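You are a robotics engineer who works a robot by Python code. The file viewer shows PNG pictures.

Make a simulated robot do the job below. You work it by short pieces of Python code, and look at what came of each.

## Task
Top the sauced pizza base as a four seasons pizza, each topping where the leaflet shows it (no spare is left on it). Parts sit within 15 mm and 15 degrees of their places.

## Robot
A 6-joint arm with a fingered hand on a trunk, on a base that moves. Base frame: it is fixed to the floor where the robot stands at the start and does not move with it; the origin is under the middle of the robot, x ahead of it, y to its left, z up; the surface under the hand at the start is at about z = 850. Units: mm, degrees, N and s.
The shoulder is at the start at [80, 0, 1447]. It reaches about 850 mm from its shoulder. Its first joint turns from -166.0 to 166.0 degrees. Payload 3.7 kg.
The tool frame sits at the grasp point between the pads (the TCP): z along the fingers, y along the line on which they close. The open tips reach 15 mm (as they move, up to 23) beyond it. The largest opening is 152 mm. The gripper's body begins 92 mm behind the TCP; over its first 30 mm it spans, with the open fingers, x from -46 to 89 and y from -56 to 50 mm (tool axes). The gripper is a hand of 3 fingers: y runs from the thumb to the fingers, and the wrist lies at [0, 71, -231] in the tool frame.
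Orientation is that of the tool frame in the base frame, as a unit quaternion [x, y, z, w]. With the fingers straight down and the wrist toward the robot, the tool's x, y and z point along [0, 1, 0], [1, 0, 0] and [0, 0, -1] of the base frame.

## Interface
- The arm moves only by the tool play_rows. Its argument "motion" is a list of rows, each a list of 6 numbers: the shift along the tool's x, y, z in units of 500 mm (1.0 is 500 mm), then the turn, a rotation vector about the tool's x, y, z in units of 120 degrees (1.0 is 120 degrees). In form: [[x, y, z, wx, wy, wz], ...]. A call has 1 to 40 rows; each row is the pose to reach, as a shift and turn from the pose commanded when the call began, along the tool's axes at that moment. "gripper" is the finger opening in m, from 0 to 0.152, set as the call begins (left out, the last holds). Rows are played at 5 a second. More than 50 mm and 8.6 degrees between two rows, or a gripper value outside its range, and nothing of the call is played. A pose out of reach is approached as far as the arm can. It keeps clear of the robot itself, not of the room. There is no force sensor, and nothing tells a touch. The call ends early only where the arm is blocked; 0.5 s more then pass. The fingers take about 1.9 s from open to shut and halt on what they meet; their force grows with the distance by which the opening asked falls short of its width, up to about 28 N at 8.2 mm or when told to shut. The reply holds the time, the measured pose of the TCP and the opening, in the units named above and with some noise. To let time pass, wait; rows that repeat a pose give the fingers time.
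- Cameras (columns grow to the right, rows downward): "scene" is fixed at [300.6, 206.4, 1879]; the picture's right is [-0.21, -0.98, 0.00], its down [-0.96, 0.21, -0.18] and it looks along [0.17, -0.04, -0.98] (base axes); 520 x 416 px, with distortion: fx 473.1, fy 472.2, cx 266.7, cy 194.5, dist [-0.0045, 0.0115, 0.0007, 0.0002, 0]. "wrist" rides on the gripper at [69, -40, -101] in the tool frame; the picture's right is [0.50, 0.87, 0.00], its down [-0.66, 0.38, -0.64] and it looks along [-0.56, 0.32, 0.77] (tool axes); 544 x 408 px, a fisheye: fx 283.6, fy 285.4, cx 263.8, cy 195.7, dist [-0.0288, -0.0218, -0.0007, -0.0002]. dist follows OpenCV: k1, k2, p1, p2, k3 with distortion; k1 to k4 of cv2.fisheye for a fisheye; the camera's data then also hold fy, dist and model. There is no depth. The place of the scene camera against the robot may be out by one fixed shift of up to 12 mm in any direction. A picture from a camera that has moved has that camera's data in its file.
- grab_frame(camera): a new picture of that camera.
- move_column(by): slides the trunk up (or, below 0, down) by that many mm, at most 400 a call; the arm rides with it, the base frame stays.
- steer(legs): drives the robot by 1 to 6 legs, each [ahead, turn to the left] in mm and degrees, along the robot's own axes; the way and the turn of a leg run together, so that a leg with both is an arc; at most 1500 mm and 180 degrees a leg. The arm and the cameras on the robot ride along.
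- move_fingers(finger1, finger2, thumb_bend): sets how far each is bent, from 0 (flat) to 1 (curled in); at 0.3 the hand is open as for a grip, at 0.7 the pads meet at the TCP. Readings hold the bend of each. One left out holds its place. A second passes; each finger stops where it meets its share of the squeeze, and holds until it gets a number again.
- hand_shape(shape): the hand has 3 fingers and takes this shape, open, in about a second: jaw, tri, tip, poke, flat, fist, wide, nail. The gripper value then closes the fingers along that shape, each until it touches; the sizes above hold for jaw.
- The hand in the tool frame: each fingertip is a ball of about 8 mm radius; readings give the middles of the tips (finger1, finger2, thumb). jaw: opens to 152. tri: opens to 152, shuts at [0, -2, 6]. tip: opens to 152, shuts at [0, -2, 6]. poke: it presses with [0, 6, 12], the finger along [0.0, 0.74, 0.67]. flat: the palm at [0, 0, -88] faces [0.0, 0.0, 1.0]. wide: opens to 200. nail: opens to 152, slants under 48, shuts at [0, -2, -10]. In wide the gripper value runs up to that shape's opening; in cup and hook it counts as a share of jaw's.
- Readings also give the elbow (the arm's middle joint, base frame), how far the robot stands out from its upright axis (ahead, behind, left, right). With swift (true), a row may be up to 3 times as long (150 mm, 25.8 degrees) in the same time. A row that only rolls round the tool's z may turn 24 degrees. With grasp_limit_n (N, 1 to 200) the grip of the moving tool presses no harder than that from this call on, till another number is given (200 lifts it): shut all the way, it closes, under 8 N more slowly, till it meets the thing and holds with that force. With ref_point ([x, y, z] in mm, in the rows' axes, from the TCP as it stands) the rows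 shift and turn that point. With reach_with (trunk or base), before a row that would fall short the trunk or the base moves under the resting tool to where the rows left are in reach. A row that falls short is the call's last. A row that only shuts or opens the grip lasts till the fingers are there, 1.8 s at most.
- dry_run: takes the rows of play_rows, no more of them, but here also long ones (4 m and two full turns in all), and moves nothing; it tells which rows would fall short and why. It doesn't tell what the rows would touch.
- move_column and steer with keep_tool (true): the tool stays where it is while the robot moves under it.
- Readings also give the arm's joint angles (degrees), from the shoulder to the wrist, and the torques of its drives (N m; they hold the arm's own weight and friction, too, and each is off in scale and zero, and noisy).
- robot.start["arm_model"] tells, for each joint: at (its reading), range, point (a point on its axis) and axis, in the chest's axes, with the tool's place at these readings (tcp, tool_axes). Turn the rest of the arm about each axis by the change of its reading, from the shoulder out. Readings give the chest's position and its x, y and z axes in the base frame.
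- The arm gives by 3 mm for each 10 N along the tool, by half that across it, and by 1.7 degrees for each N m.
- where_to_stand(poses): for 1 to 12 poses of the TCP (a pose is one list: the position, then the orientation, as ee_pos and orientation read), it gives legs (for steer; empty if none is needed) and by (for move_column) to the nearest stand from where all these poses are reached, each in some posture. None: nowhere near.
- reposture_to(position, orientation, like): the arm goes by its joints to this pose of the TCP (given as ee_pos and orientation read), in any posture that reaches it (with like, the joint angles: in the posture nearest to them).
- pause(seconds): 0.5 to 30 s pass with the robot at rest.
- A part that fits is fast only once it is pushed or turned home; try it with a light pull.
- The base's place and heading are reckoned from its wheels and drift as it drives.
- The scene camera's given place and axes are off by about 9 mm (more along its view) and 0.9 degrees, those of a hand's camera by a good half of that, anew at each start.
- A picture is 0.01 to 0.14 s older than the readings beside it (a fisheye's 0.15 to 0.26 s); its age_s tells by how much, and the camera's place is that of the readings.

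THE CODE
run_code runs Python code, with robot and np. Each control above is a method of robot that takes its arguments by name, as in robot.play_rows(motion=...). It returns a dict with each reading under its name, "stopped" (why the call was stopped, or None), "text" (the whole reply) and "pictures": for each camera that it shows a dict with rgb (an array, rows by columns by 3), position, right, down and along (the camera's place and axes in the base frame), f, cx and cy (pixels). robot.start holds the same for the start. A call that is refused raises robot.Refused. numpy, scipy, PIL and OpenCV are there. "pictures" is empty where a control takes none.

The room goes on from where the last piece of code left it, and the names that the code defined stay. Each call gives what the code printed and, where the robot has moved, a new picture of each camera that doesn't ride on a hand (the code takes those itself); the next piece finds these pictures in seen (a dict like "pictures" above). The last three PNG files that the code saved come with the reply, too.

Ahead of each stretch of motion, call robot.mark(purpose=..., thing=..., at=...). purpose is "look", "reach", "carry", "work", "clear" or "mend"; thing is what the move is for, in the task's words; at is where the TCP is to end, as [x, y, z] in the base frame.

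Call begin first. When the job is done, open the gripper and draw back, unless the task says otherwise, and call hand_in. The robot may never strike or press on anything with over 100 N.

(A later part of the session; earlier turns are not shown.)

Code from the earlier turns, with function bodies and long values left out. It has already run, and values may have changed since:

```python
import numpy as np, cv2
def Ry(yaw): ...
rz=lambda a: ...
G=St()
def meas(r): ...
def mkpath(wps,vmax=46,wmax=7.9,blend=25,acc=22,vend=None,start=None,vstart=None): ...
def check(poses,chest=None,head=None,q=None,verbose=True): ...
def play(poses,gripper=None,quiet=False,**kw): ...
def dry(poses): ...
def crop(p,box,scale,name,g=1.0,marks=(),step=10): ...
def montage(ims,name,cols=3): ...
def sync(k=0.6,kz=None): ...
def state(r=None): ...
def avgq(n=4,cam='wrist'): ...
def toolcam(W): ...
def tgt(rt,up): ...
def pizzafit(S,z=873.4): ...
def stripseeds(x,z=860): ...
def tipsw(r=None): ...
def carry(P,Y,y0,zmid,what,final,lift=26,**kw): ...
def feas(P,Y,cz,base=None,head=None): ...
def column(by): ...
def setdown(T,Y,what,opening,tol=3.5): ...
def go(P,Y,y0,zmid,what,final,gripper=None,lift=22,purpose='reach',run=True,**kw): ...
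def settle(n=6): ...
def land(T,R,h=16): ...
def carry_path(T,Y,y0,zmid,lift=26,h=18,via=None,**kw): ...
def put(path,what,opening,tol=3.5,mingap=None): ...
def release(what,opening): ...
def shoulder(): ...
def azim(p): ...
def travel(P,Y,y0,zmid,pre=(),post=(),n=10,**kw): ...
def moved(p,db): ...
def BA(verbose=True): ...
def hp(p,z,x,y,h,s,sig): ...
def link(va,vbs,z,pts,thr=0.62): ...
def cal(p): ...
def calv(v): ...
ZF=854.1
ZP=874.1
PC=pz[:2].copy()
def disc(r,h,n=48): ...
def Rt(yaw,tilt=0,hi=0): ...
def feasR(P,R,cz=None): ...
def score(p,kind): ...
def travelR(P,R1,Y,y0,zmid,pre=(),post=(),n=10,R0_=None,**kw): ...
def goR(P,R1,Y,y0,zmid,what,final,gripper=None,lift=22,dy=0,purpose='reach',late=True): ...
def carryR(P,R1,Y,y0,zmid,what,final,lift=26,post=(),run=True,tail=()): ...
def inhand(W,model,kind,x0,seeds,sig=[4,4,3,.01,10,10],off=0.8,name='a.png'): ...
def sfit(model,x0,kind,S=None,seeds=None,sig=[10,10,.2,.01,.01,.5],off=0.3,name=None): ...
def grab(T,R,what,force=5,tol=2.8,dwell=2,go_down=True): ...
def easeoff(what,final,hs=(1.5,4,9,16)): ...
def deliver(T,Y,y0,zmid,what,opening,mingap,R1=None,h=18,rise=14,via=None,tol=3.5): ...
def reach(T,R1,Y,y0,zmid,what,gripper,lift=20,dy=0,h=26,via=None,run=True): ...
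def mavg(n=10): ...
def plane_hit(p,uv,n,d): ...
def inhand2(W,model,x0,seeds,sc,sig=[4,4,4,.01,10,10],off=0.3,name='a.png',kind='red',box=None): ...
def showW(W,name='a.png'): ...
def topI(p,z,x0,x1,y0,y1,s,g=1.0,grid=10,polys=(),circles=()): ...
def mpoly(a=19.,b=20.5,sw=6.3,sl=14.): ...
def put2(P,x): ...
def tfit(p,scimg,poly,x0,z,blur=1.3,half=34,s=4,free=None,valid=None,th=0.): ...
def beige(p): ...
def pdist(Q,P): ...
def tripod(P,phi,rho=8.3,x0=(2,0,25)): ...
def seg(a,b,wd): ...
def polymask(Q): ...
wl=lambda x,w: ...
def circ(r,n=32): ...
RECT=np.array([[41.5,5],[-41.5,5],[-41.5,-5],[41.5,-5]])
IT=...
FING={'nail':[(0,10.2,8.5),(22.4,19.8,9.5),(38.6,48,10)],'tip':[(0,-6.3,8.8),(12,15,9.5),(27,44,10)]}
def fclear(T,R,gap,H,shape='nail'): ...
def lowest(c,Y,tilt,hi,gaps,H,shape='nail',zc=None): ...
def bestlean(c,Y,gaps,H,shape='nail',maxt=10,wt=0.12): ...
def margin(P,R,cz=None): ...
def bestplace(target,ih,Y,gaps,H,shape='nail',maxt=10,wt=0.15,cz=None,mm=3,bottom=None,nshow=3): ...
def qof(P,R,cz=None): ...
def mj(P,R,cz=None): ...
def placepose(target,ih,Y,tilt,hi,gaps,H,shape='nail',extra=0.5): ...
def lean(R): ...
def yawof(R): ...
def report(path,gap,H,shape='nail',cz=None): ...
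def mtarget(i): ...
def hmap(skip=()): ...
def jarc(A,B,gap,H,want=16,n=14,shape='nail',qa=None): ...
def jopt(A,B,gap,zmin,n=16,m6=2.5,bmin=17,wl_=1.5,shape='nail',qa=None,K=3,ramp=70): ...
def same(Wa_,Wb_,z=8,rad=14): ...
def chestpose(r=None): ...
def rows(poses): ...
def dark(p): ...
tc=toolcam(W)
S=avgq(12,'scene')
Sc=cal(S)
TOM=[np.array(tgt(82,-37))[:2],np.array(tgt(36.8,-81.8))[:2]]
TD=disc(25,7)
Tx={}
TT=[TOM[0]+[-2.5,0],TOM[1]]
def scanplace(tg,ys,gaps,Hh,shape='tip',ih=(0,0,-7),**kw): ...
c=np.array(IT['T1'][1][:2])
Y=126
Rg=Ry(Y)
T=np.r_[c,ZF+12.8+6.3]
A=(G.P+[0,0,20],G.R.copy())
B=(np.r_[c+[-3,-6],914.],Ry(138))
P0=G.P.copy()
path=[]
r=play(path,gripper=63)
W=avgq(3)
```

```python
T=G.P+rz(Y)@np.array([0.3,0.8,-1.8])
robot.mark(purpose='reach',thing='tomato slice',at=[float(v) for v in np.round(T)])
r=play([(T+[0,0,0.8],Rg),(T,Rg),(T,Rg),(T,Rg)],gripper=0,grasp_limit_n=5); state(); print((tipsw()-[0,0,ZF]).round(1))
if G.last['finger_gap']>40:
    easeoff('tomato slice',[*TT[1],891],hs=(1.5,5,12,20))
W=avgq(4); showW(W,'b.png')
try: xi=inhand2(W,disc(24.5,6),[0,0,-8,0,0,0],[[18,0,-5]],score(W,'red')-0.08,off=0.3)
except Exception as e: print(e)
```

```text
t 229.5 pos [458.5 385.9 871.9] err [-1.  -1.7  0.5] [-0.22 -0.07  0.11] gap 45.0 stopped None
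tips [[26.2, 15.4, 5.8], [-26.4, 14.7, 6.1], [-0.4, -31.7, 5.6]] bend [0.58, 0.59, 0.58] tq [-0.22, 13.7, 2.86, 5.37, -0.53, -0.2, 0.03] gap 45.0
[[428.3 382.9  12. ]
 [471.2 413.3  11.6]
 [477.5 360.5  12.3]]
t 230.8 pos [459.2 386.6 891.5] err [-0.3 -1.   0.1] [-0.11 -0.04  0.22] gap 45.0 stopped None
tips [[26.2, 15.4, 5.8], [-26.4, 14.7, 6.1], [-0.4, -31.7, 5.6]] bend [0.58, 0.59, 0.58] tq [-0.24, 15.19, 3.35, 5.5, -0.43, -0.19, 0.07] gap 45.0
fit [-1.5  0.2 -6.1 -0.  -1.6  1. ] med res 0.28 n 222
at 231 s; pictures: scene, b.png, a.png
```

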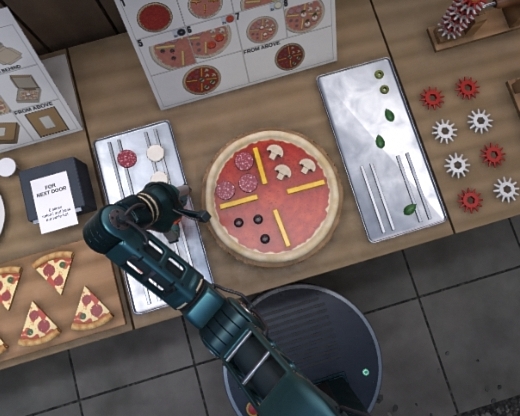

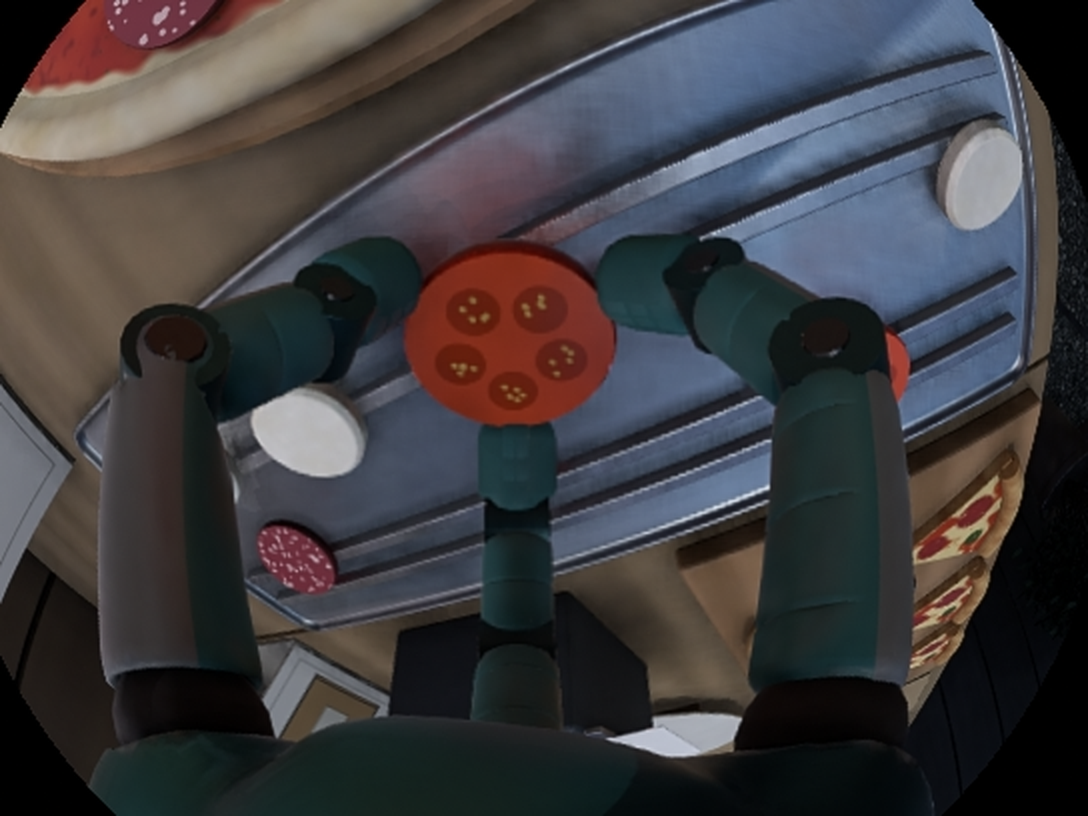

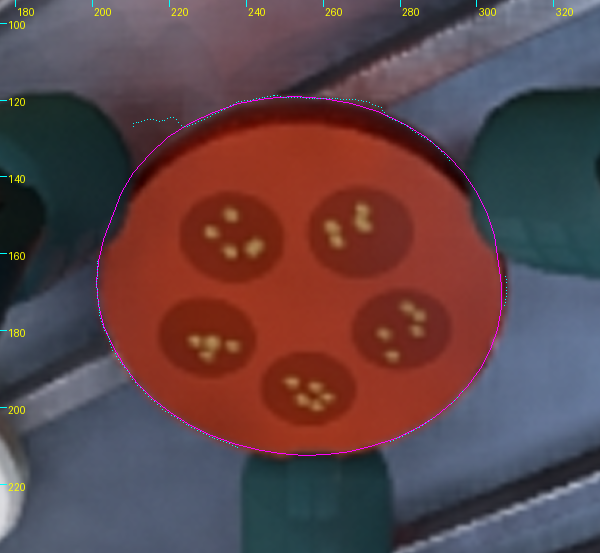

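```python
del IT['T1']; H=hmap(); sync(0.6,0.4); Wh=W
Y2=107; ih=(-1,0,-7); T,R2=placepose(TT[1],ih,Y2,2,110,(45,56),H,'tip',extra=0.6); print(feasR(T,R2))
A=(G.P+[0,0,14],rz(3)@G.R)
via=[A]+jopt(A,(T+[0,0,18],Rt(Y2+7,2,110)),45,900,n=12,wl_=3,ramp=130,bmin=20,shape='tip',m6=3)
path=mkpath(via+[(T+[0,0,7],Rt(Y2+2,2,110))],blend=12,vstart=12,acc=16,vend=9)+[(T+[0,0,2],R2),(T,R2)]
assert check(path); report(path,45,H,'tip'); r=dry(path)
```

```text
T [378.7 125.3 892.5] cl [0.6 2.6 2. ]
  4(J6)
n 12 q end [   2.    7.    0.  120.  -40. -111. -124.] min [ -32.    7.    0.   85.  -45. -112. -131.] max [   2.   30.    0.  124.  -38. -109. -107.]
[459. 386. 901.] yaw  128 lean  0 J6   6 b72 clear 27
[457. 364. 916.] yaw  127 lean  1 J6   5 b79 clear 42
[449. 323. 924.] yaw  125 lean  3 J6   3 b88 clear 25
[437. 279. 921.] yaw  123 lean  3 J6   3 b95 clear 23
[423. 237. 919.] yaw  121 lean  3 J6   3 b101 clear 26
[407. 195. 920.] yaw  119 lean  2 J6   3 b106 clear 20
[392. 156. 917.] yaw  116 lean  1 J6   3 b109 clear 20
[380. 128. 910.] yaw  114 lean  2 J6   4 b110 clear 17
[379. 125. 903.] yaw  111 lean  2 J6   4 b109 clear 13
[379. 125. 899.] yaw  109 lean  2 J6   4 b108 clear 9
[379. 125. 894.] yaw  107 lean  2 J6   4 b107 clear 4
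[379. 125. 892.] yaw  107 lean  2 J6   4 b107 clear 2
every row is in reach
fingertips at the last pose, as now bent (base frame): [[349.0, 132.0, 887.0], [398.0, 147.0, 887.0], [387.0, 94.0, 885.0]]
at 231 s; pictures: scene
```

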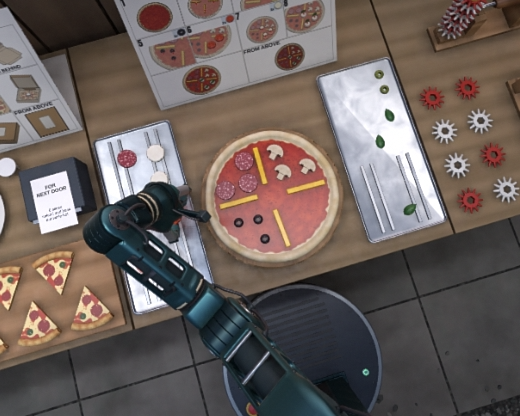

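```python
ok=put(path,'tomato slice',None,mingap=40)
W=avgq(3); q=same(Wh,W,z=-4,rad=18); print('same',q)
if ok and q>0.5:
    release('tomato slice',57); W=avgq(4)
topI(cal(W),ZP+6,330,470,45,185,6,1.4,circles=[(*t,24.3) for t in TT]).save('a.png'); showW(W,'b.png')
```

```text
n 12 q end [   2.    7.    0.  120.  -40. -111. -124.] min [ -32.    7.    0.   85.  -45. -112. -131.] max [   2.   30.    0.  124.  -38. -109. -107.]
t 233.5 pos [378.7 125.1 892.3] err [ 0.  -0.2 -0.2] [-0.02  0.06  0.02] gap 45.0 stopped None
tips [[26.2, 15.4, 5.8], [-26.4, 14.7, 6.1], [-0.4, -31.7, 5.6]] bend [0.58, 0.59, 0.58] tq [-0.16, 9.81, 2.96, 5.5, -0.31, -0.12, 0.06] gap 45.0
same 0.9519752076201049
t 234.7 pos [378.8 125.1 892.5] err [ 0.1 -0.2  0. ] [-0.02  0.05  0.14] gap 54.8 stopped None
tips [[31.9, 18.2, 7.7], [-30.7, 17.9, 6.1], [0.6, -36.4, 7.4]]
at 235 s; pictures: scene, a.png, b.png
```

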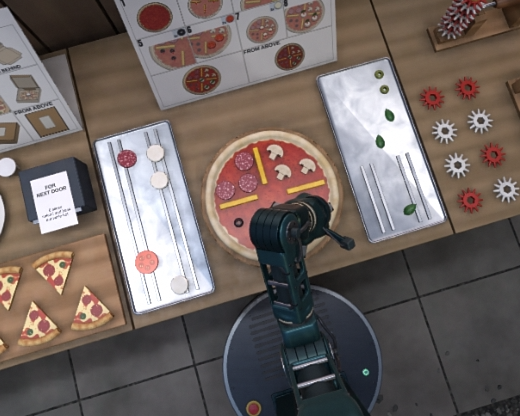

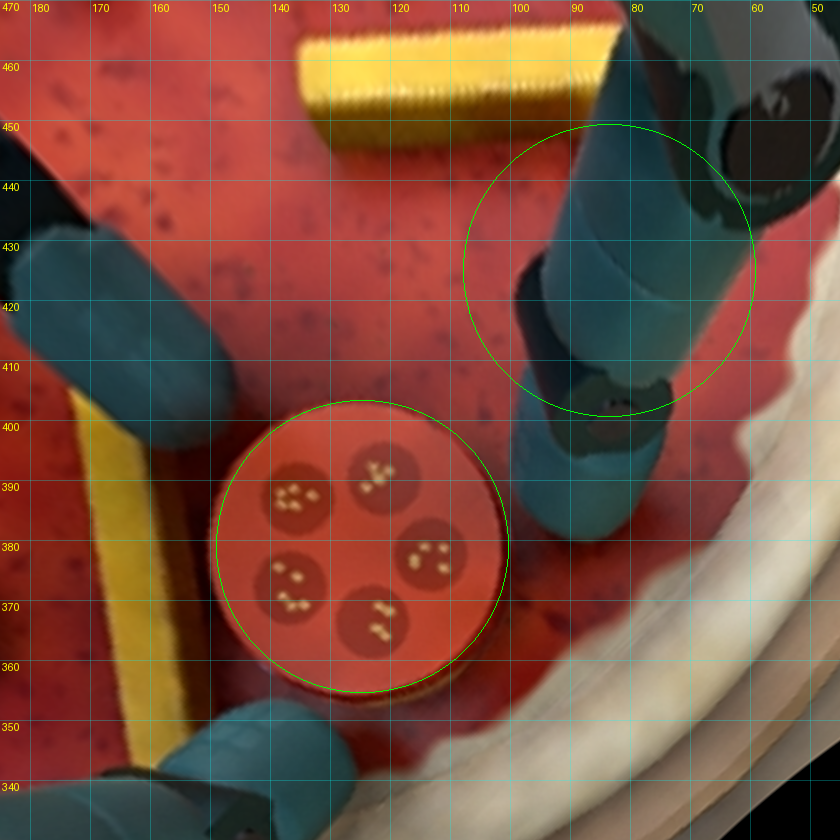

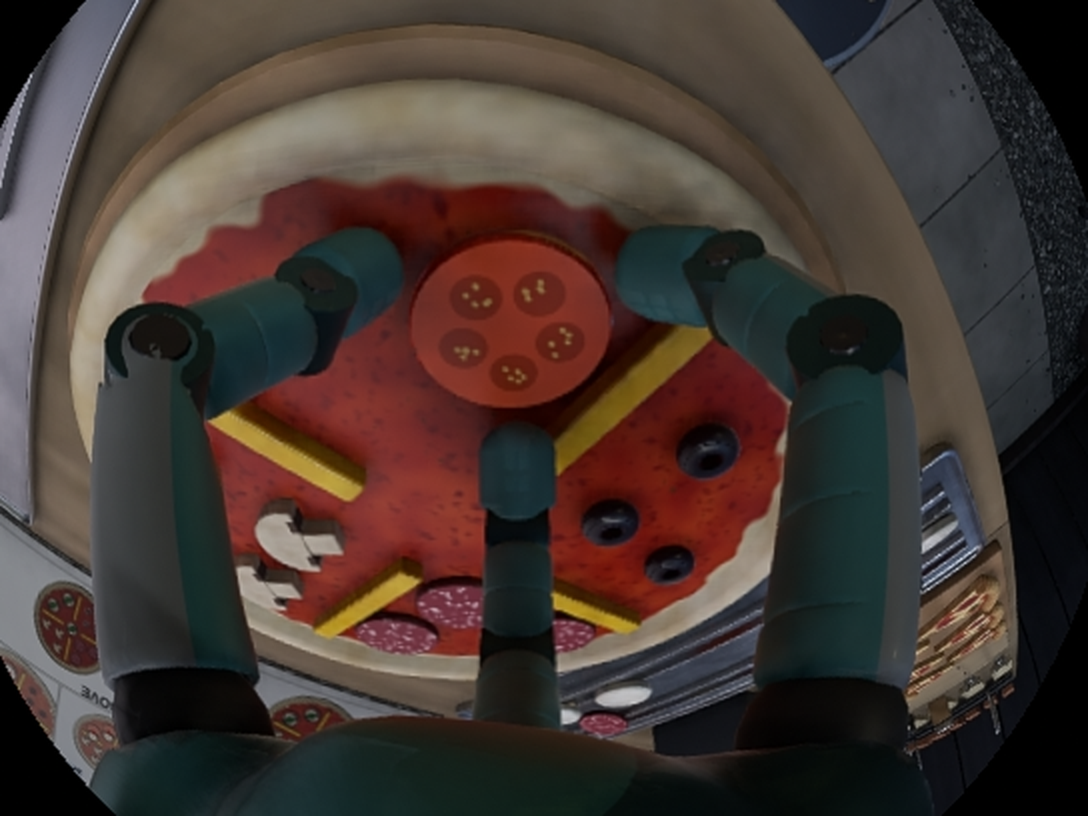

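```python
IT['t1']=(circ(24.3),(378.8,125.2,0),ZP+6); IT['sr']=(RECT,(459.8,94.5,93.8),ZP+7); TT[0]=TOM[0]+[-1,0]
sync(0.6,0.6); c=np.array([372.0,459.3]); H=hmap(('T2',))
for Yv in (148,152,155,158,162): Tt,Rr,cl=lowest(c,Yv,0,0,(60,52,45),H,'tip'); print(Yv,round(Tt[2]-6.3-ZF,1),cl.round(1))
Y=155; Rg=Ry(Y); T=np.r_[c,ZF+12.2+6.3]
A=(G.P+[0,0,20],rz(7)@G.R)
wps=[A]+jopt(A,(T+[0,0,26],Rg),60,900,n=10,wl_=3,bmin=20,ramp=130,shape='tip',m6=3)+[(T+[0,0,8],Rg)]
path=mkpath(wps,blend=10,vstart=9,acc=14,vend=9)+[(T+[0,0,2.5],Rg),(T,Rg)]
assert check(path); report(path,60,hmap(),'tip'); r=dry(path)
```

```text
148 13.7 [0.  4.  4.9]
152 12.0 [0.  1.5 3.2]
155 11.0 [1.3 0.  0.9]
158 11.9 [3.1 1.2 0. ]
162 13.7 [4.9 3.6 0. ]
n 14 q end [ -47.   21.    0.   93.  -40. -101. -116.] min [ -47.    7.    0.   93.  -44. -112. -131.] max [   2.   22.    0.  125.  -39. -101. -116.]
[379. 125. 897.] yaw  109 lean  2 J6   4 b108 clear 3
[379. 125. 908.] yaw  113 lean  2 J6   4 b110 clear 13
[380. 155. 915.] yaw  118 lean  1 J6   3 b111 clear 19
[381. 201. 918.] yaw  124 lean  1 J6   3 b112 clear 22
[381. 247. 919.] yaw  130 lean  2 J6   3 b110 clear 17
[381. 293. 920.] yaw  136 lean  3 J6   3 b108 clear 25
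[379. 338. 922.] yaw  140 lean  2 J6   3 b103 clear 41
[377. 384. 920.] yaw  145 lean  2 J6   4 b97 clear 43
[376. 422. 912.] yaw  149 lean  1 J6   6 b91 clear 30
[373. 448. 903.] yaw  153 lean  0 J6   9 b86 clear 20
[372. 459. 890.] yaw  155 lean  0 J6  12 b82 clear 18
[372. 459. 881.] yaw  155 lean  0 J6  13 b81 clear 9
[372. 459. 875.] yaw  155 lean  0 J6  14 b80 clear 4
[372. 459. 873.] yaw  155 lean  0 J6  14 b80 clear 1
every row is in reach
fingertips at the last pose, as now bent (base frame): [[342.0, 437.0, 865.0], [369.0, 494.0, 866.0], [406.0, 443.0, 865.0]]
at 235 s; pictures: scene
```

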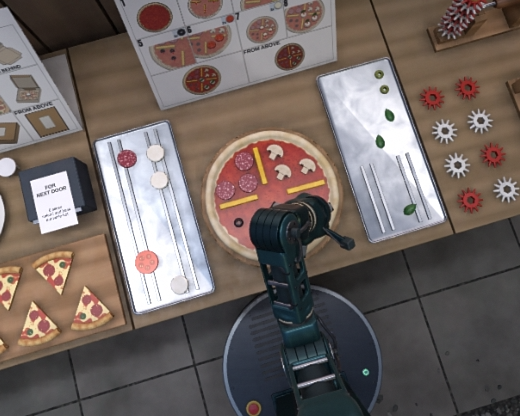

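```python
robot.mark(purpose='reach',thing='tomato slice',at=[float(v) for v in np.round(T)])
r=play(path,gripper=61); state(); print((tipsw()-[0,0,ZF]).round(1))
W=avgq(3); showW(W,'b.png'); topI(toolcam(W),ZF+12.5-meas(r)[0][2],-50,50,-50,50,7,1.4,circles=[(0,0,24.3)]).save('a.png')
```

```text
t 237.8 pos [372.9 459.8 873.8] err [0.9 0.5 1.2] [ 0.04  0.16 -0.16] gap 58.7 stopped None
tips [[32.6, 19.0, 6.4], [-33.0, 19.2, 6.0], [-0.1, -39.2, 6.4]] bend [0.54, 0.54, 0.54] tq [-0.26, 12.74, 3.12, 5.88, -0.36, -0.14, 0.1] gap 58.7
[[341.8 438.4  13.4]
 [369.5 497.8  13.7]
 [408.4 443.2  13.2]]
at 238 s; pictures: scene, b.png, a.png
```

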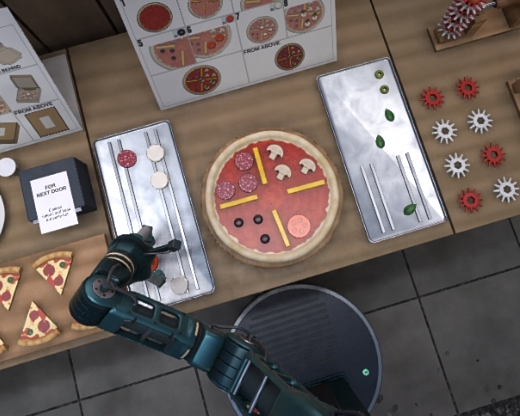

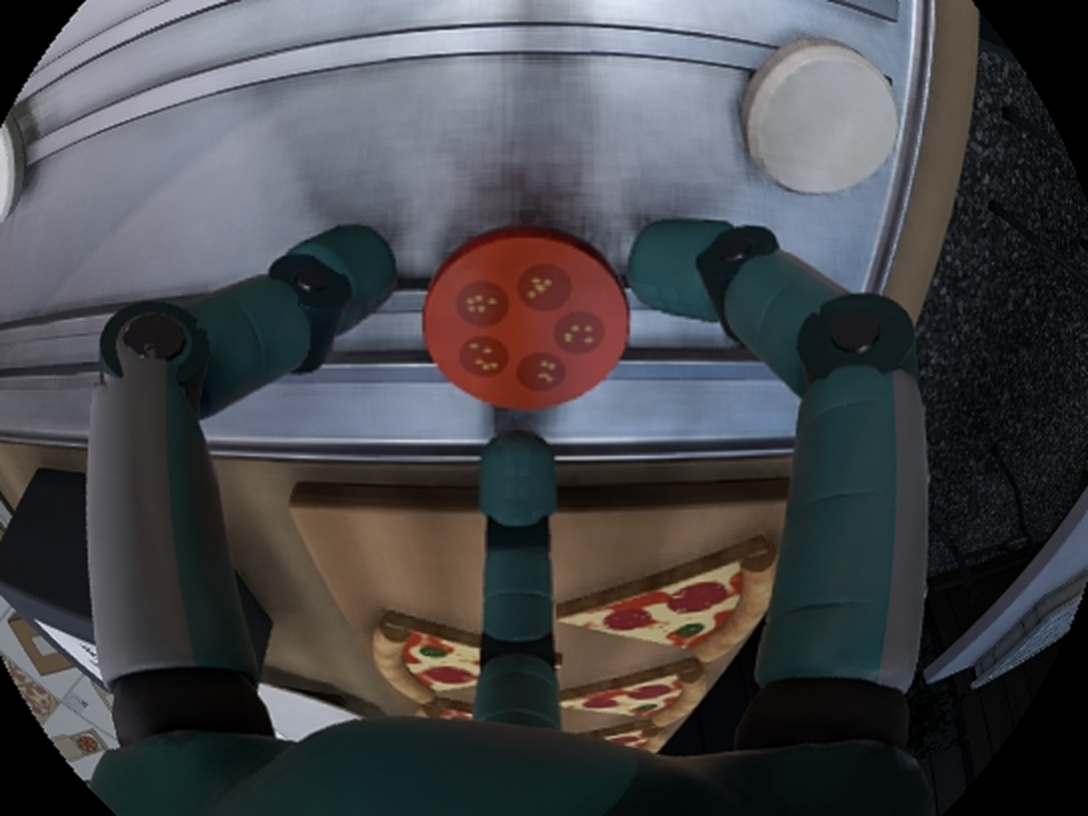

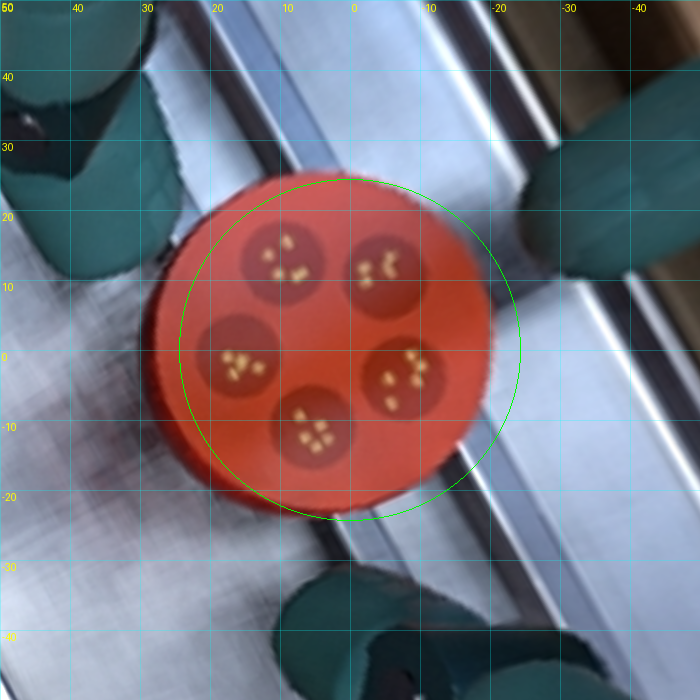

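```python
T=G.P+rz(Y)@np.array([1.5,2.5,-2.0])
robot.mark(purpose='reach',thing='tomato slice',at=[float(v) for v in np.round(T)])
r=play([(T+[0,0,0.6],Rg),(T,Rg),(T,Rg),(T,Rg)],gripper=0,grasp_limit_n=5); state(); print((tipsw()-[0,0,ZF]).round(1))
if G.last['finger_gap']>40:
    easeoff('tomato slice',[*TT[0],891],hs=(1.5,5,12,20))
W=avgq(4); showW(W,'b.png')
try: xi=inhand2(W,disc(24.3,6),[0,0,-8,0,0,0],[[18,0,-5]],score(W,'red')-0.08,off=0.3)
except Exception as e: print(e)
```

```text
t 239.0 pos [368.9 458.3 870.2] err [-0.7  0.6 -0.4] [ 0.04  0.16 -0.16] gap 45.1 stopped None
tips [[27.2, 15.3, 5.0], [-27.0, 15.0, 6.3], [0.0, -30.5, 7.1]] bend [0.58, 0.58, 0.58] tq [-0.53, 13.37, 3.08, 6.13, -0.31, -0.09, 0.11] gap 45.1
[[343.5 440.2  11.2]
 [366.8 489.1   9.8]
 [396.5 445.3   8.9]]
t 240.2 pos [370.1 457.  889.7] err [ 0.5 -0.7 -0.9] [ 0.19  0.12 -0.16] gap 45.0 stopped None
tips [[27.2, 15.3, 5.0], [-27.0, 15.0, 6.3], [0.0, -30.5, 7.1]] bend [0.58, 0.58, 0.58] tq [-0.32, 13.1, 3.24, 5.64, -0.48, -0.19, -0.06] gap 45.0
fit [-0.3  0.7 -4.5 -0.  -0.4 -0.9] med res 0.5 n 272
at 240 s; pictures: scene, b.png, a.png
```

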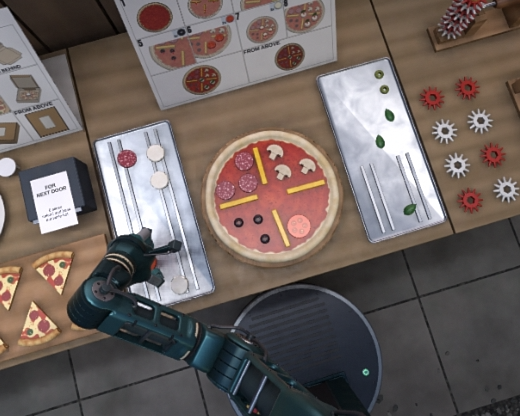

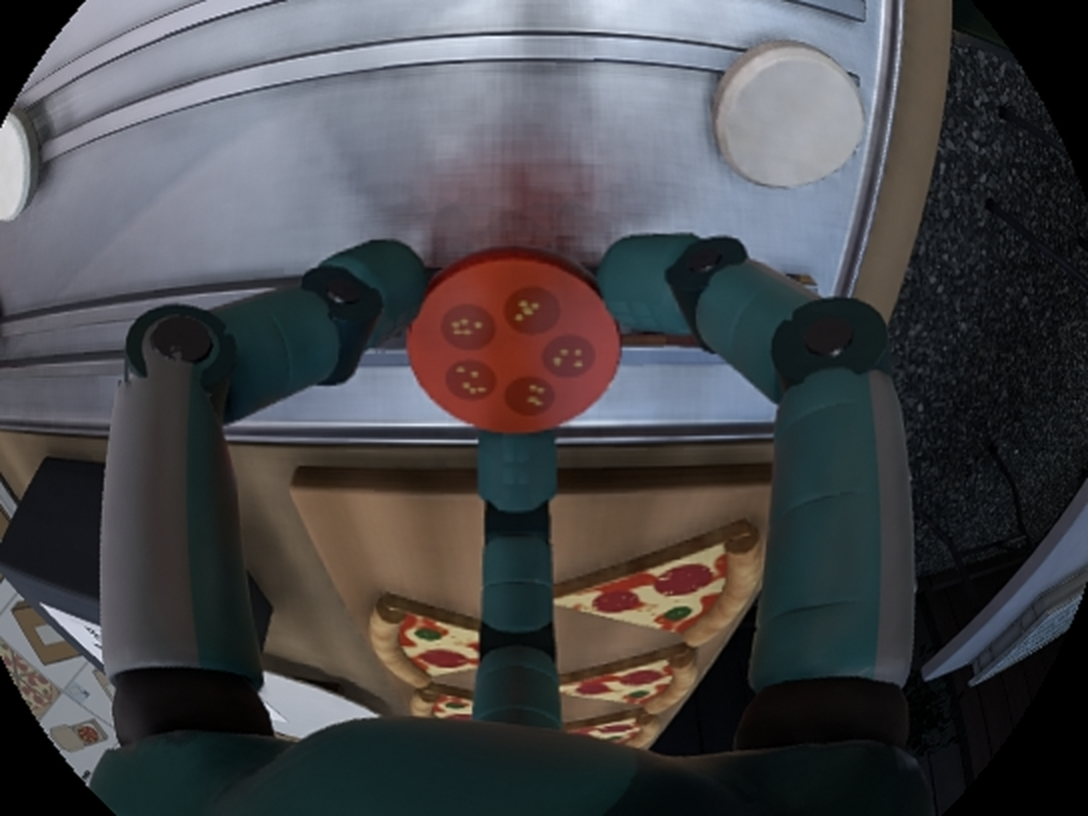

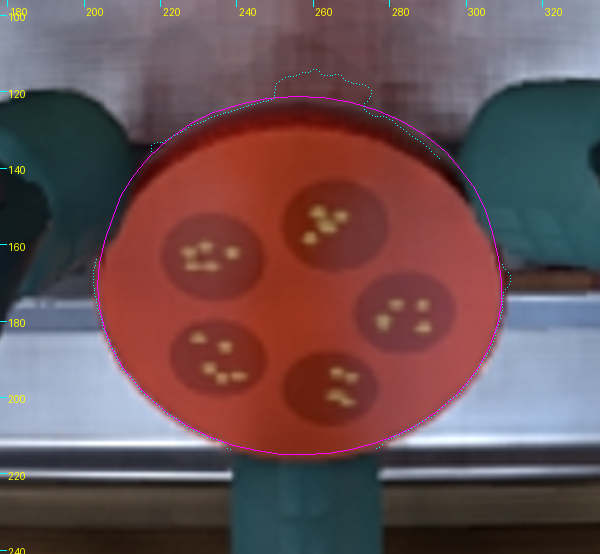

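```python
del IT['T2']; H=hmap(); sync(0.6,0.4); Wh=W
Y2=127; ih=(0,0,-5); T,R2=placepose(TT[0],ih,Y2,2,330,(45,56),H,'tip',extra=0.5); print(feasR(T,R2))
A=(G.P+[0,0,14],G.R.copy())
via=[A]+jopt(A,(T+[0,0,20],R2),45,901,n=12,wl_=3,ramp=130,bmin=20,shape='tip',m6=3)
path=mkpath(via+[(T+[0,0,7],R2)],blend=12,vstart=12,acc=16,vend=9)+[(T+[0,0,2],R2),(T,R2)]
assert check(path); cl=[fclear(p_,r_,45,H,'tip')[0].min() for p_,r_ in path]; print(np.round(cl)); assert min(cl[:-3])>10
assert 'every row' in dry(path)['text']
ok=put(path,'tomato slice',None,mingap=40)
W=avgq(3); q=same(Wh,W,z=-3,rad=18); print('same',q)
if ok and q>0.5:
    release('tomato slice',57); W=avgq(4)
topI(cal(W),ZP+6,340,480,35,175,6,1.4,circles=[(*t,24.3) for t in TT]).save('a.png')
S=avgq(12,'scene'); Sc=cal(S); topI(Sc,ZF+12,275,645,345,445,4.5).save('b.png')
```

```text
T [426.3  83.5 890.7] cl [0.5 1.4 2.5]
 22(J6)
n 14 q end [   9.    9.    0.  116.  -30.  -93. -141.] min [ -47.    9.    0.   98.  -42. -112. -143.] max [   9.   22.    0.  121.  -30.  -93. -119.]
[29. 39. 47. 51. 31. 26. 25. 26. 23. 22. 16.  8.  3.  1.]
every row is in reach
fingertips at the last pose, as now bent (base frame): [[395.0, 79.0, 884.0], [438.0, 111.0, 885.0], [444.0, 58.0, 886.0]]
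n 14 q end [   9.    9.    0.  116.  -30.  -93. -141.] min [ -47.    9.    0.   98.  -42. -112. -143.] max [   9.   22.    0.  121.  -30.  -93. -119.]
t 243.3 pos [426.   83.6 891.6] err [-0.3  0.1  0.9] [-0.38  0.07  0.19] gap 45.0 stopped None
tips [[27.2, 15.3, 5.0], [-27.0, 15.0, 6.3], [0.0, -30.5, 7.1]] bend [0.58, 0.58, 0.58] tq [-0.26, 9.95, 2.84, 6.05, -0.35, 0.07, 0.06] gap 45.0
same 0.9164535572710023
t 244.5 pos [426.   83.9 892. ] err [-0.3  0.4  1.3] [-0.27  0.1   0.08] gap 56.3 stopped None
tips [[31.5, 18.3, 6.3], [-32.2, 18.4, 5.9], [0.5, -36.6, 6.2]]
at 245 s; pictures: scene, a.png, b.png
```

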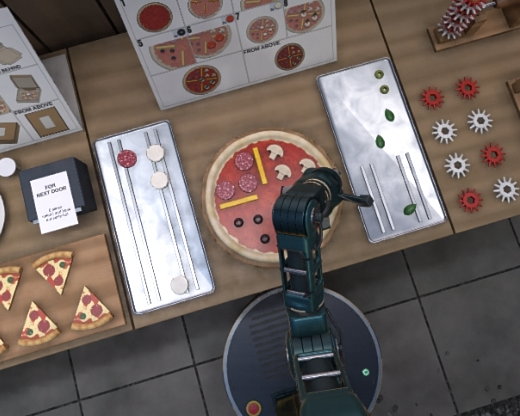

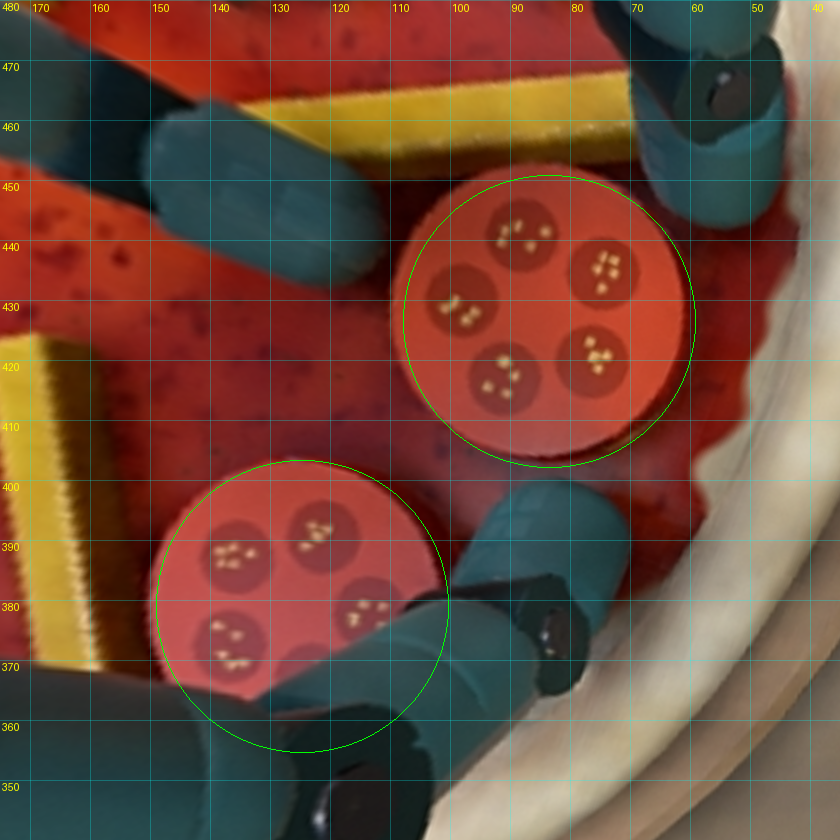

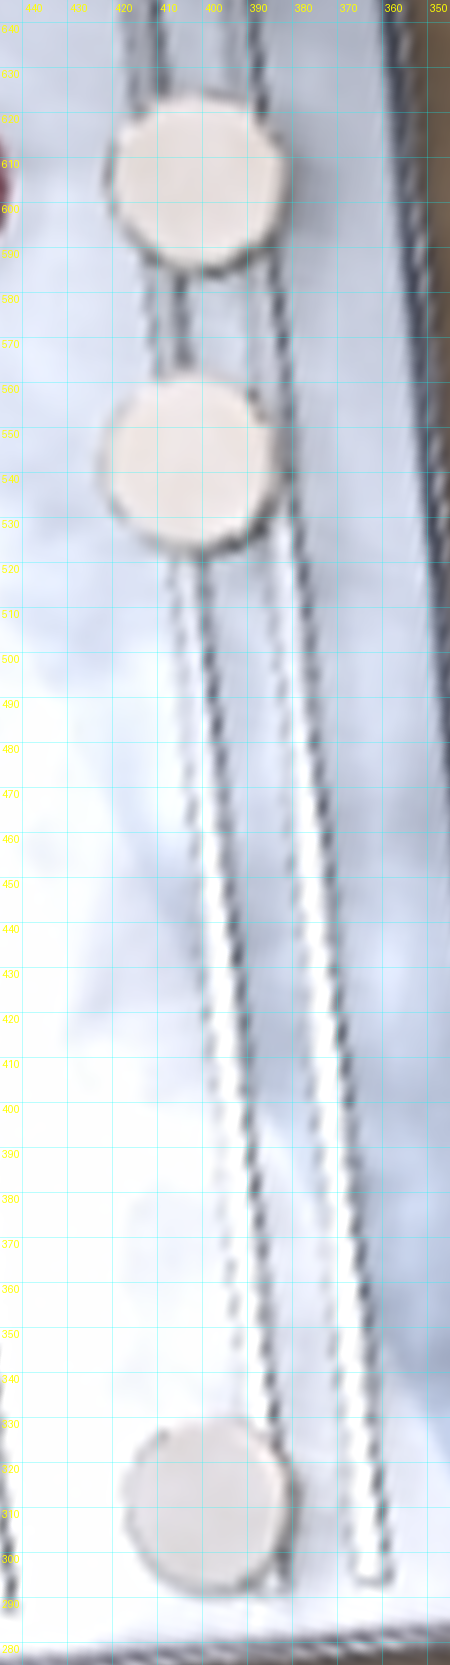

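```python
IT['t0']=(circ(24.3),(428.2,85.2,0),ZP+6)
def white(p): a=p['rgb'].astype(np.float32); return np.clip((a[...,0]-a[...,2])/(a.sum(-1)+12),-0.01,0.012)
Zx={}
for k,x0,z in (('1',(604.5,402.5),13),('2',(542,403.5),13),('3',(310.5,399.5),10.5)):
    x,q=tfit(Sc,white(S),lambda r:circ(r),[*x0,0,19.5],ZF+z,half=32); print(k,x.round(1),round(q,3)); Zx[k]=x[:2]; IT['Z'+k]=(circ(19.5),(*x[:2],0),ZF+14)
pw=cal(Wh); montage([topI(Sc,ZF+13,x[0]-30,x[0]+30,x[1]-30,x[1]+30,7,circles=[(x[0],x[1],19.5)]) for x in Zx.values()]+[crop(pw,(345,10,445,110),4.2,None,1.3,[],step=20)],'a.png',4)
for k in '21':
    Hh=hmap(('Z'+k,) if k=='2' else ('Z1','Z2'))
    for Yv in range(95,200,10):
        Tt,Rr,cl=lowest(Zx[k],Yv,0,0,(50,43,36),Hh,'tip'); print('Z'+k,Yv,'min tip h',(Tt[2]-6.3-ZF-cl).round(1),feasR(np.r_[Tt[:2],873],Rr),mj(np.r_[Tt[:2],873],Rr))
print('centre'); scanplace(np.array(PC[:2]),range(100,175,10),(36,46),hmap())
print('t0'); scanplace(np.array([428,84.5]),range(110,160,10),(36,46),hmap())
```

```text
1 [604.4 399.8  12.1  18.9] 0.989
2 [542.5 401.3   8.4  18.4] 0.989
3 [312.8 397.2   2.5  17.4] 0.662
Z2 95 min tip h [13.5 13.3 13.2]   far      far   
Z2 105 min tip h [15.2  8.8 13.1]  18(J6) J6  18 b15
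Z2 115 min tip h [15.3  8.8 14.2]  20(J6) J6  20 b27
Z2 125 min tip h [15.1  8.8 14.9]  23(J6) J6  23 b35
Z2 135 min tip h [12.5  8.8 15.3]  27(J6) J6  27 b41
Z2 145 min tip h [15.   8.8 15.3]  31(J6) J6  31 b47
Z2 155 min tip h [15.3  8.8 15.3]  35(J6) J6  35 b52
Z2 165 min tip h [15.3  8.8 14.7]  38(J7) J6  39 b55
Z2 175 min tip h [15.3  8.8 13.5]  27(J7) J6  43 b58
Z2 185 min tip h [15.   8.8 15.2]  16(J7) J6  45 b60
Z2 195 min tip h [13.9  8.8 15.3]   5(J7) J6  47 b62
Z1 95 min tip h [15.3 15.3 12. ]   far      far   
Z1 105 min tip h [15.3 14.7 10.9]   far      far   
Z1 115 min tip h [15.  12.8  9.3]   far      far   
Z1 125 min tip h [11.4  9.1  8.8]   far      far   
Z1 135 min tip h [15.   8.8 12.4]   far      far   
Z1 145 min tip h [15.3  8.8 14.7]   far      far   
Z1 155 min tip h [15.3  8.8 15.3]  34(J4) J6  49 b22
Z1 165 min tip h [14.6  8.8 15.3]  41(J4) J6  52 b29
Z1 175 min tip h [12.5  8.8 15. ]  29(J7) J6  55 b34
Z1 185 min tip h [ 8.8  9.8 10.9]  16(J7) J6  57 b37
Z1 195 min tip h [ 9.3 12.7 14.9]   3(J7) J6  58 b39
centre
  yaw 100 lean 4 280 T [457.1 168.8 893.8] cl [0.3 1.  0. ] margin 3.0
  yaw 110 lean 4 200 T [457.6 168.5 893.8] cl [0.  0.1 0.7] margin 6.0
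  yaw 120 lean 6 180 T [457.9 168.4 892.8] cl [0.  0.2 2. ] margin 9.0
  yaw 130 lean 6 180 T [457.9 168.4 892.7] cl [0.  2.5 1.5] margin 13.0
  yaw 140 lean 4 220 T [457.5 168.7 891. ] cl [0.2 0.2 0. ] margin 19.0
  yaw 150 lean 6 80 T [457.  167.6 891.2] cl [0.  0.  0.1] margin 22.0
  yaw 160 lean 6 100 T [457.3 167.6 891.6] cl [0.8 0.  0.8] margin 12.0
  yaw 170 lean 2 80 T [457.1 168.1 893.4] cl [3.2 0.1 0. ] margin 2.0
t0
  yaw 110 lean 0 0 T [428.   84.5 895.1] cl [0.  0.  0.1] margin 12.0
  yaw 120 lean 0 0 T [428.   84.5 895.1] cl [0.2 0.  0.2] margin 16.0
  yaw 130 lean 0 0 T [428.   84.5 895.1] cl [0.1 0.  0.2] margin 20.0
  yaw 140 lean 0 0 T [428.   84.5 895.1] cl [0.3 0.  0.2] margin 18.0
  yaw 150 lean 0 0 T [428.   84.5 895.9] cl [1.1 0.7 0. ] margin 9.0
at 245 s; pictures: a.png
```

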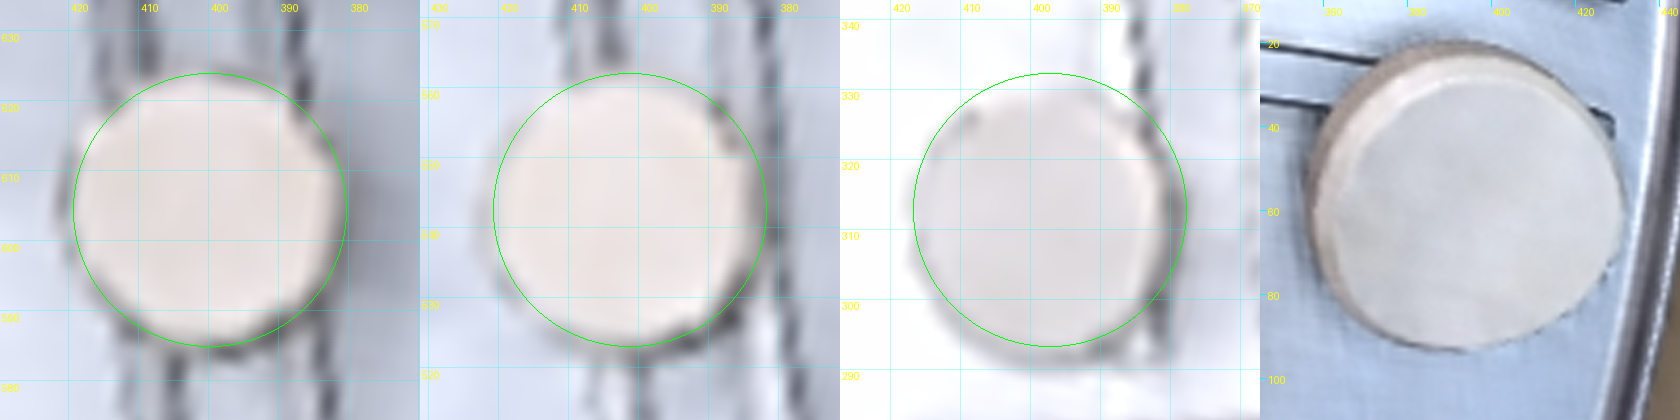

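```python
Zx['2']=np.array([541.5,402.3]); Zx['1']=np.array([604.,401.2])
for k in '12': IT['Z'+k]=(circ(19.5),(*Zx[k],0),ZF+14.5)
sync(0.6,0.6); H=hmap(('Z2',)); Y=135
T,Rg,cl=lowest(Zx['2'],Y,4,315,(52,43,36),H,'tip'); print(T.round(1),cl.round(1),(fclear(T,Rg,36,H,'tip')[1][:,2]-ZF).round(1))
A=(G.P+[0,0,20],G.R.copy())
wps=[A]+jopt(A,(T+[0,0,26],Rg),52,901,n=10,wl_=3,bmin=20,ramp=130,shape='tip',m6=3)+[(T+[0,0,8],Rg)]
path=mkpath(wps,blend=10,vstart=9,acc=14,vend=9)+[(T+[0,0,2.5],Rg),(T,Rg)]
assert check(path); cl=[fclear(p_,r_,53,hmap(),'tip')[0].min() for p_,r_ in path]; print(np.round(cl)); assert min(cl[1:-3])>9
assert 'every row' in dry(path)['text']
robot.mark(purpose='reach',thing='mozzarella slice',at=[float(v) for v in np.round(T)])
r=play(path,gripper=53); state(); print((tipsw()-[0,0,ZF]).round(1))
W=avgq(3); showW(W,'b.png'); topI(toolcam(W),ZF+14.5-meas(r)[0][2],-45,45,-45,45,7,1.2,circles=[(0,0,19.5)]).save('a.png')
```

```text
[541.2 402.6 874.7] [0.  4.3 0.8] [13.4 13.4 16.1]
n 14 q end [ -30.   42.    0.   56.  -43.  -89. -102.] min [ -30.    9.    0.   56.  -43. -105. -142.] max [   9.   42.    0.  118.  -30.  -89. -102.]
[ 9. 20. 23. 26. 30. 28. 30. 43. 29. 22. 18.  9.  3.  1.]
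every row is in reach
fingertips at the last pose, as now bent (base frame): [[507.0, 393.0, 868.0], [552.0, 437.0, 868.0], [568.0, 376.0, 872.0]]
t 247.6 pos [539.9 403.4 876.7] err [-1.3  0.8  2. ] [ 0.12  0.09 -0.18] gap 52.3 stopped None
tips [[28.9, 16.3, 6.0], [-30.4, 17.2, 6.0], [0.2, -34.8, 5.7]] bend [0.57, 0.56, 0.56] tq [0.71, 15.88, 3.11, 4.82, -0.33, -0.09, 0.08] gap 52.3
[[508.2 394.3  15.5]
 [549.7 436.7  15.5]
 [564.5 378.4  19.3]]
at 248 s; pictures: scene, b.png, a.png
```

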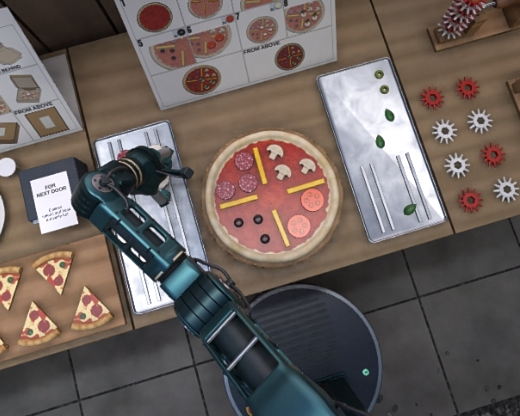

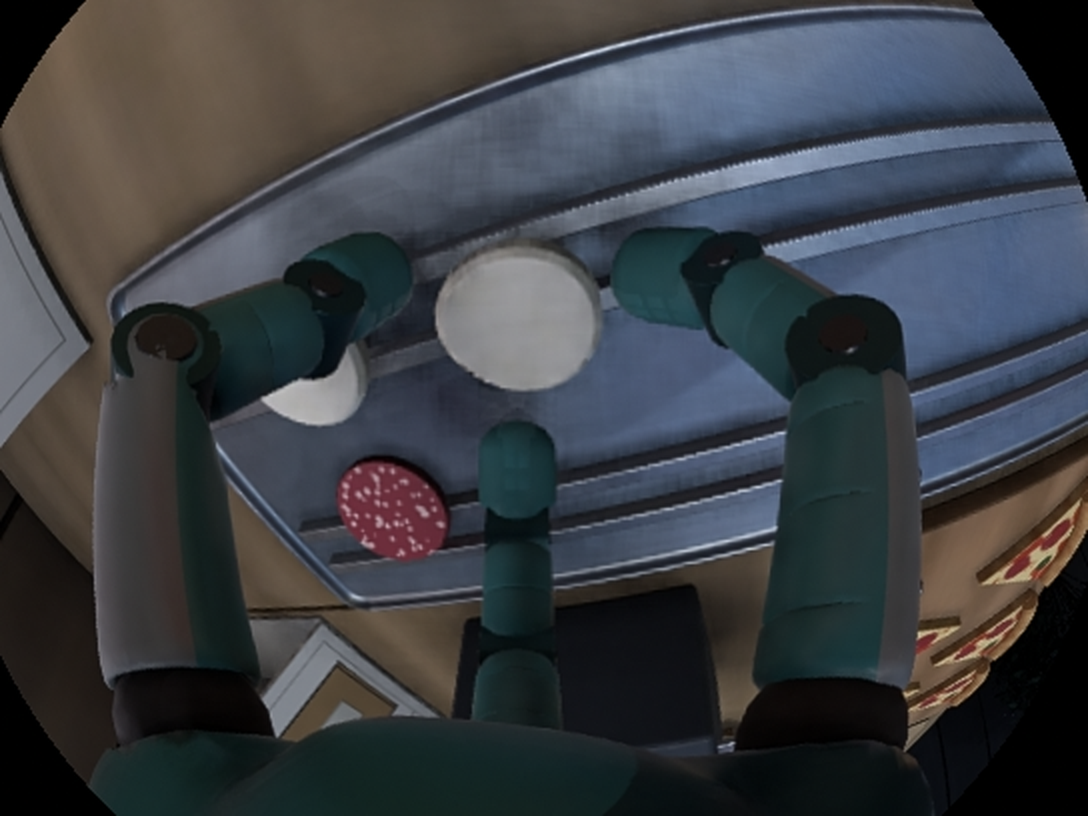

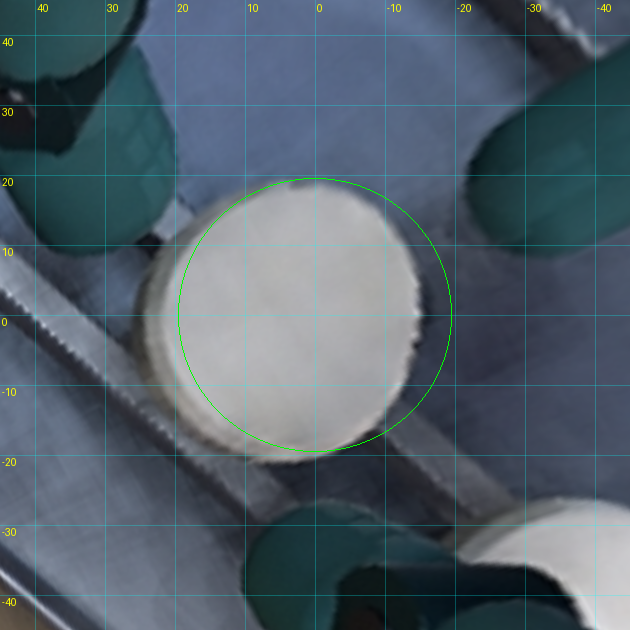

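```python
T=G.P+[-1.2,-2.5,-0.3]
robot.mark(purpose='reach',thing='mozzarella slice',at=[float(v) for v in np.round(T)])
r=play([(T,Rg)]*4,gripper=0,grasp_limit_n=5); state(); print((tipsw()-[0,0,ZF]).round(1))
if G.last['finger_gap']>28:
    easeoff('mozzarella slice',[PC[0],PC[1],891],hs=(1.5,5,12,20))
W=avgq(4); showW(W,'b.png'); topI(toolcam(W),-6,-45,45,-45,45,7,1.2,circles=[(0,0,19.5)]).save('a.png')
```

```text
t 248.8 pos [539.4 400.4 875.8] err [-0.6  0.3  1.4] [ 0.12  0.09 -0.18] gap 34.5 stopped None
tips [[23.9, 14.4, 6.2], [-20.9, 12.1, 6.4], [-0.4, -24.9, 6.2]] bend [0.6, 0.62, 0.61] tq [-0.66, 16.22, 2.6, 5.31, -0.55, -0.23, 0.02] gap 34.5
[[512.6 393.5  14.5]
 [546.  423.4  14.5]
 [557.5 382.8  17.2]]
t 250.0 pos [539.  398.2 894.5] err [-1.  -1.9  0.1] [ 0.27  0.03 -0.18] gap 34.9 stopped None
tips [[23.9, 14.4, 6.2], [-20.9, 12.1, 6.4], [0.3, -24.4, 5.8]] bend [0.6, 0.62, 0.61] tq [-0.32, 17.02, 2.91, 6.06, -0.57, -0.26, 0.0] gap 34.9
at 250 s; pictures: scene, b.png, a.png
```

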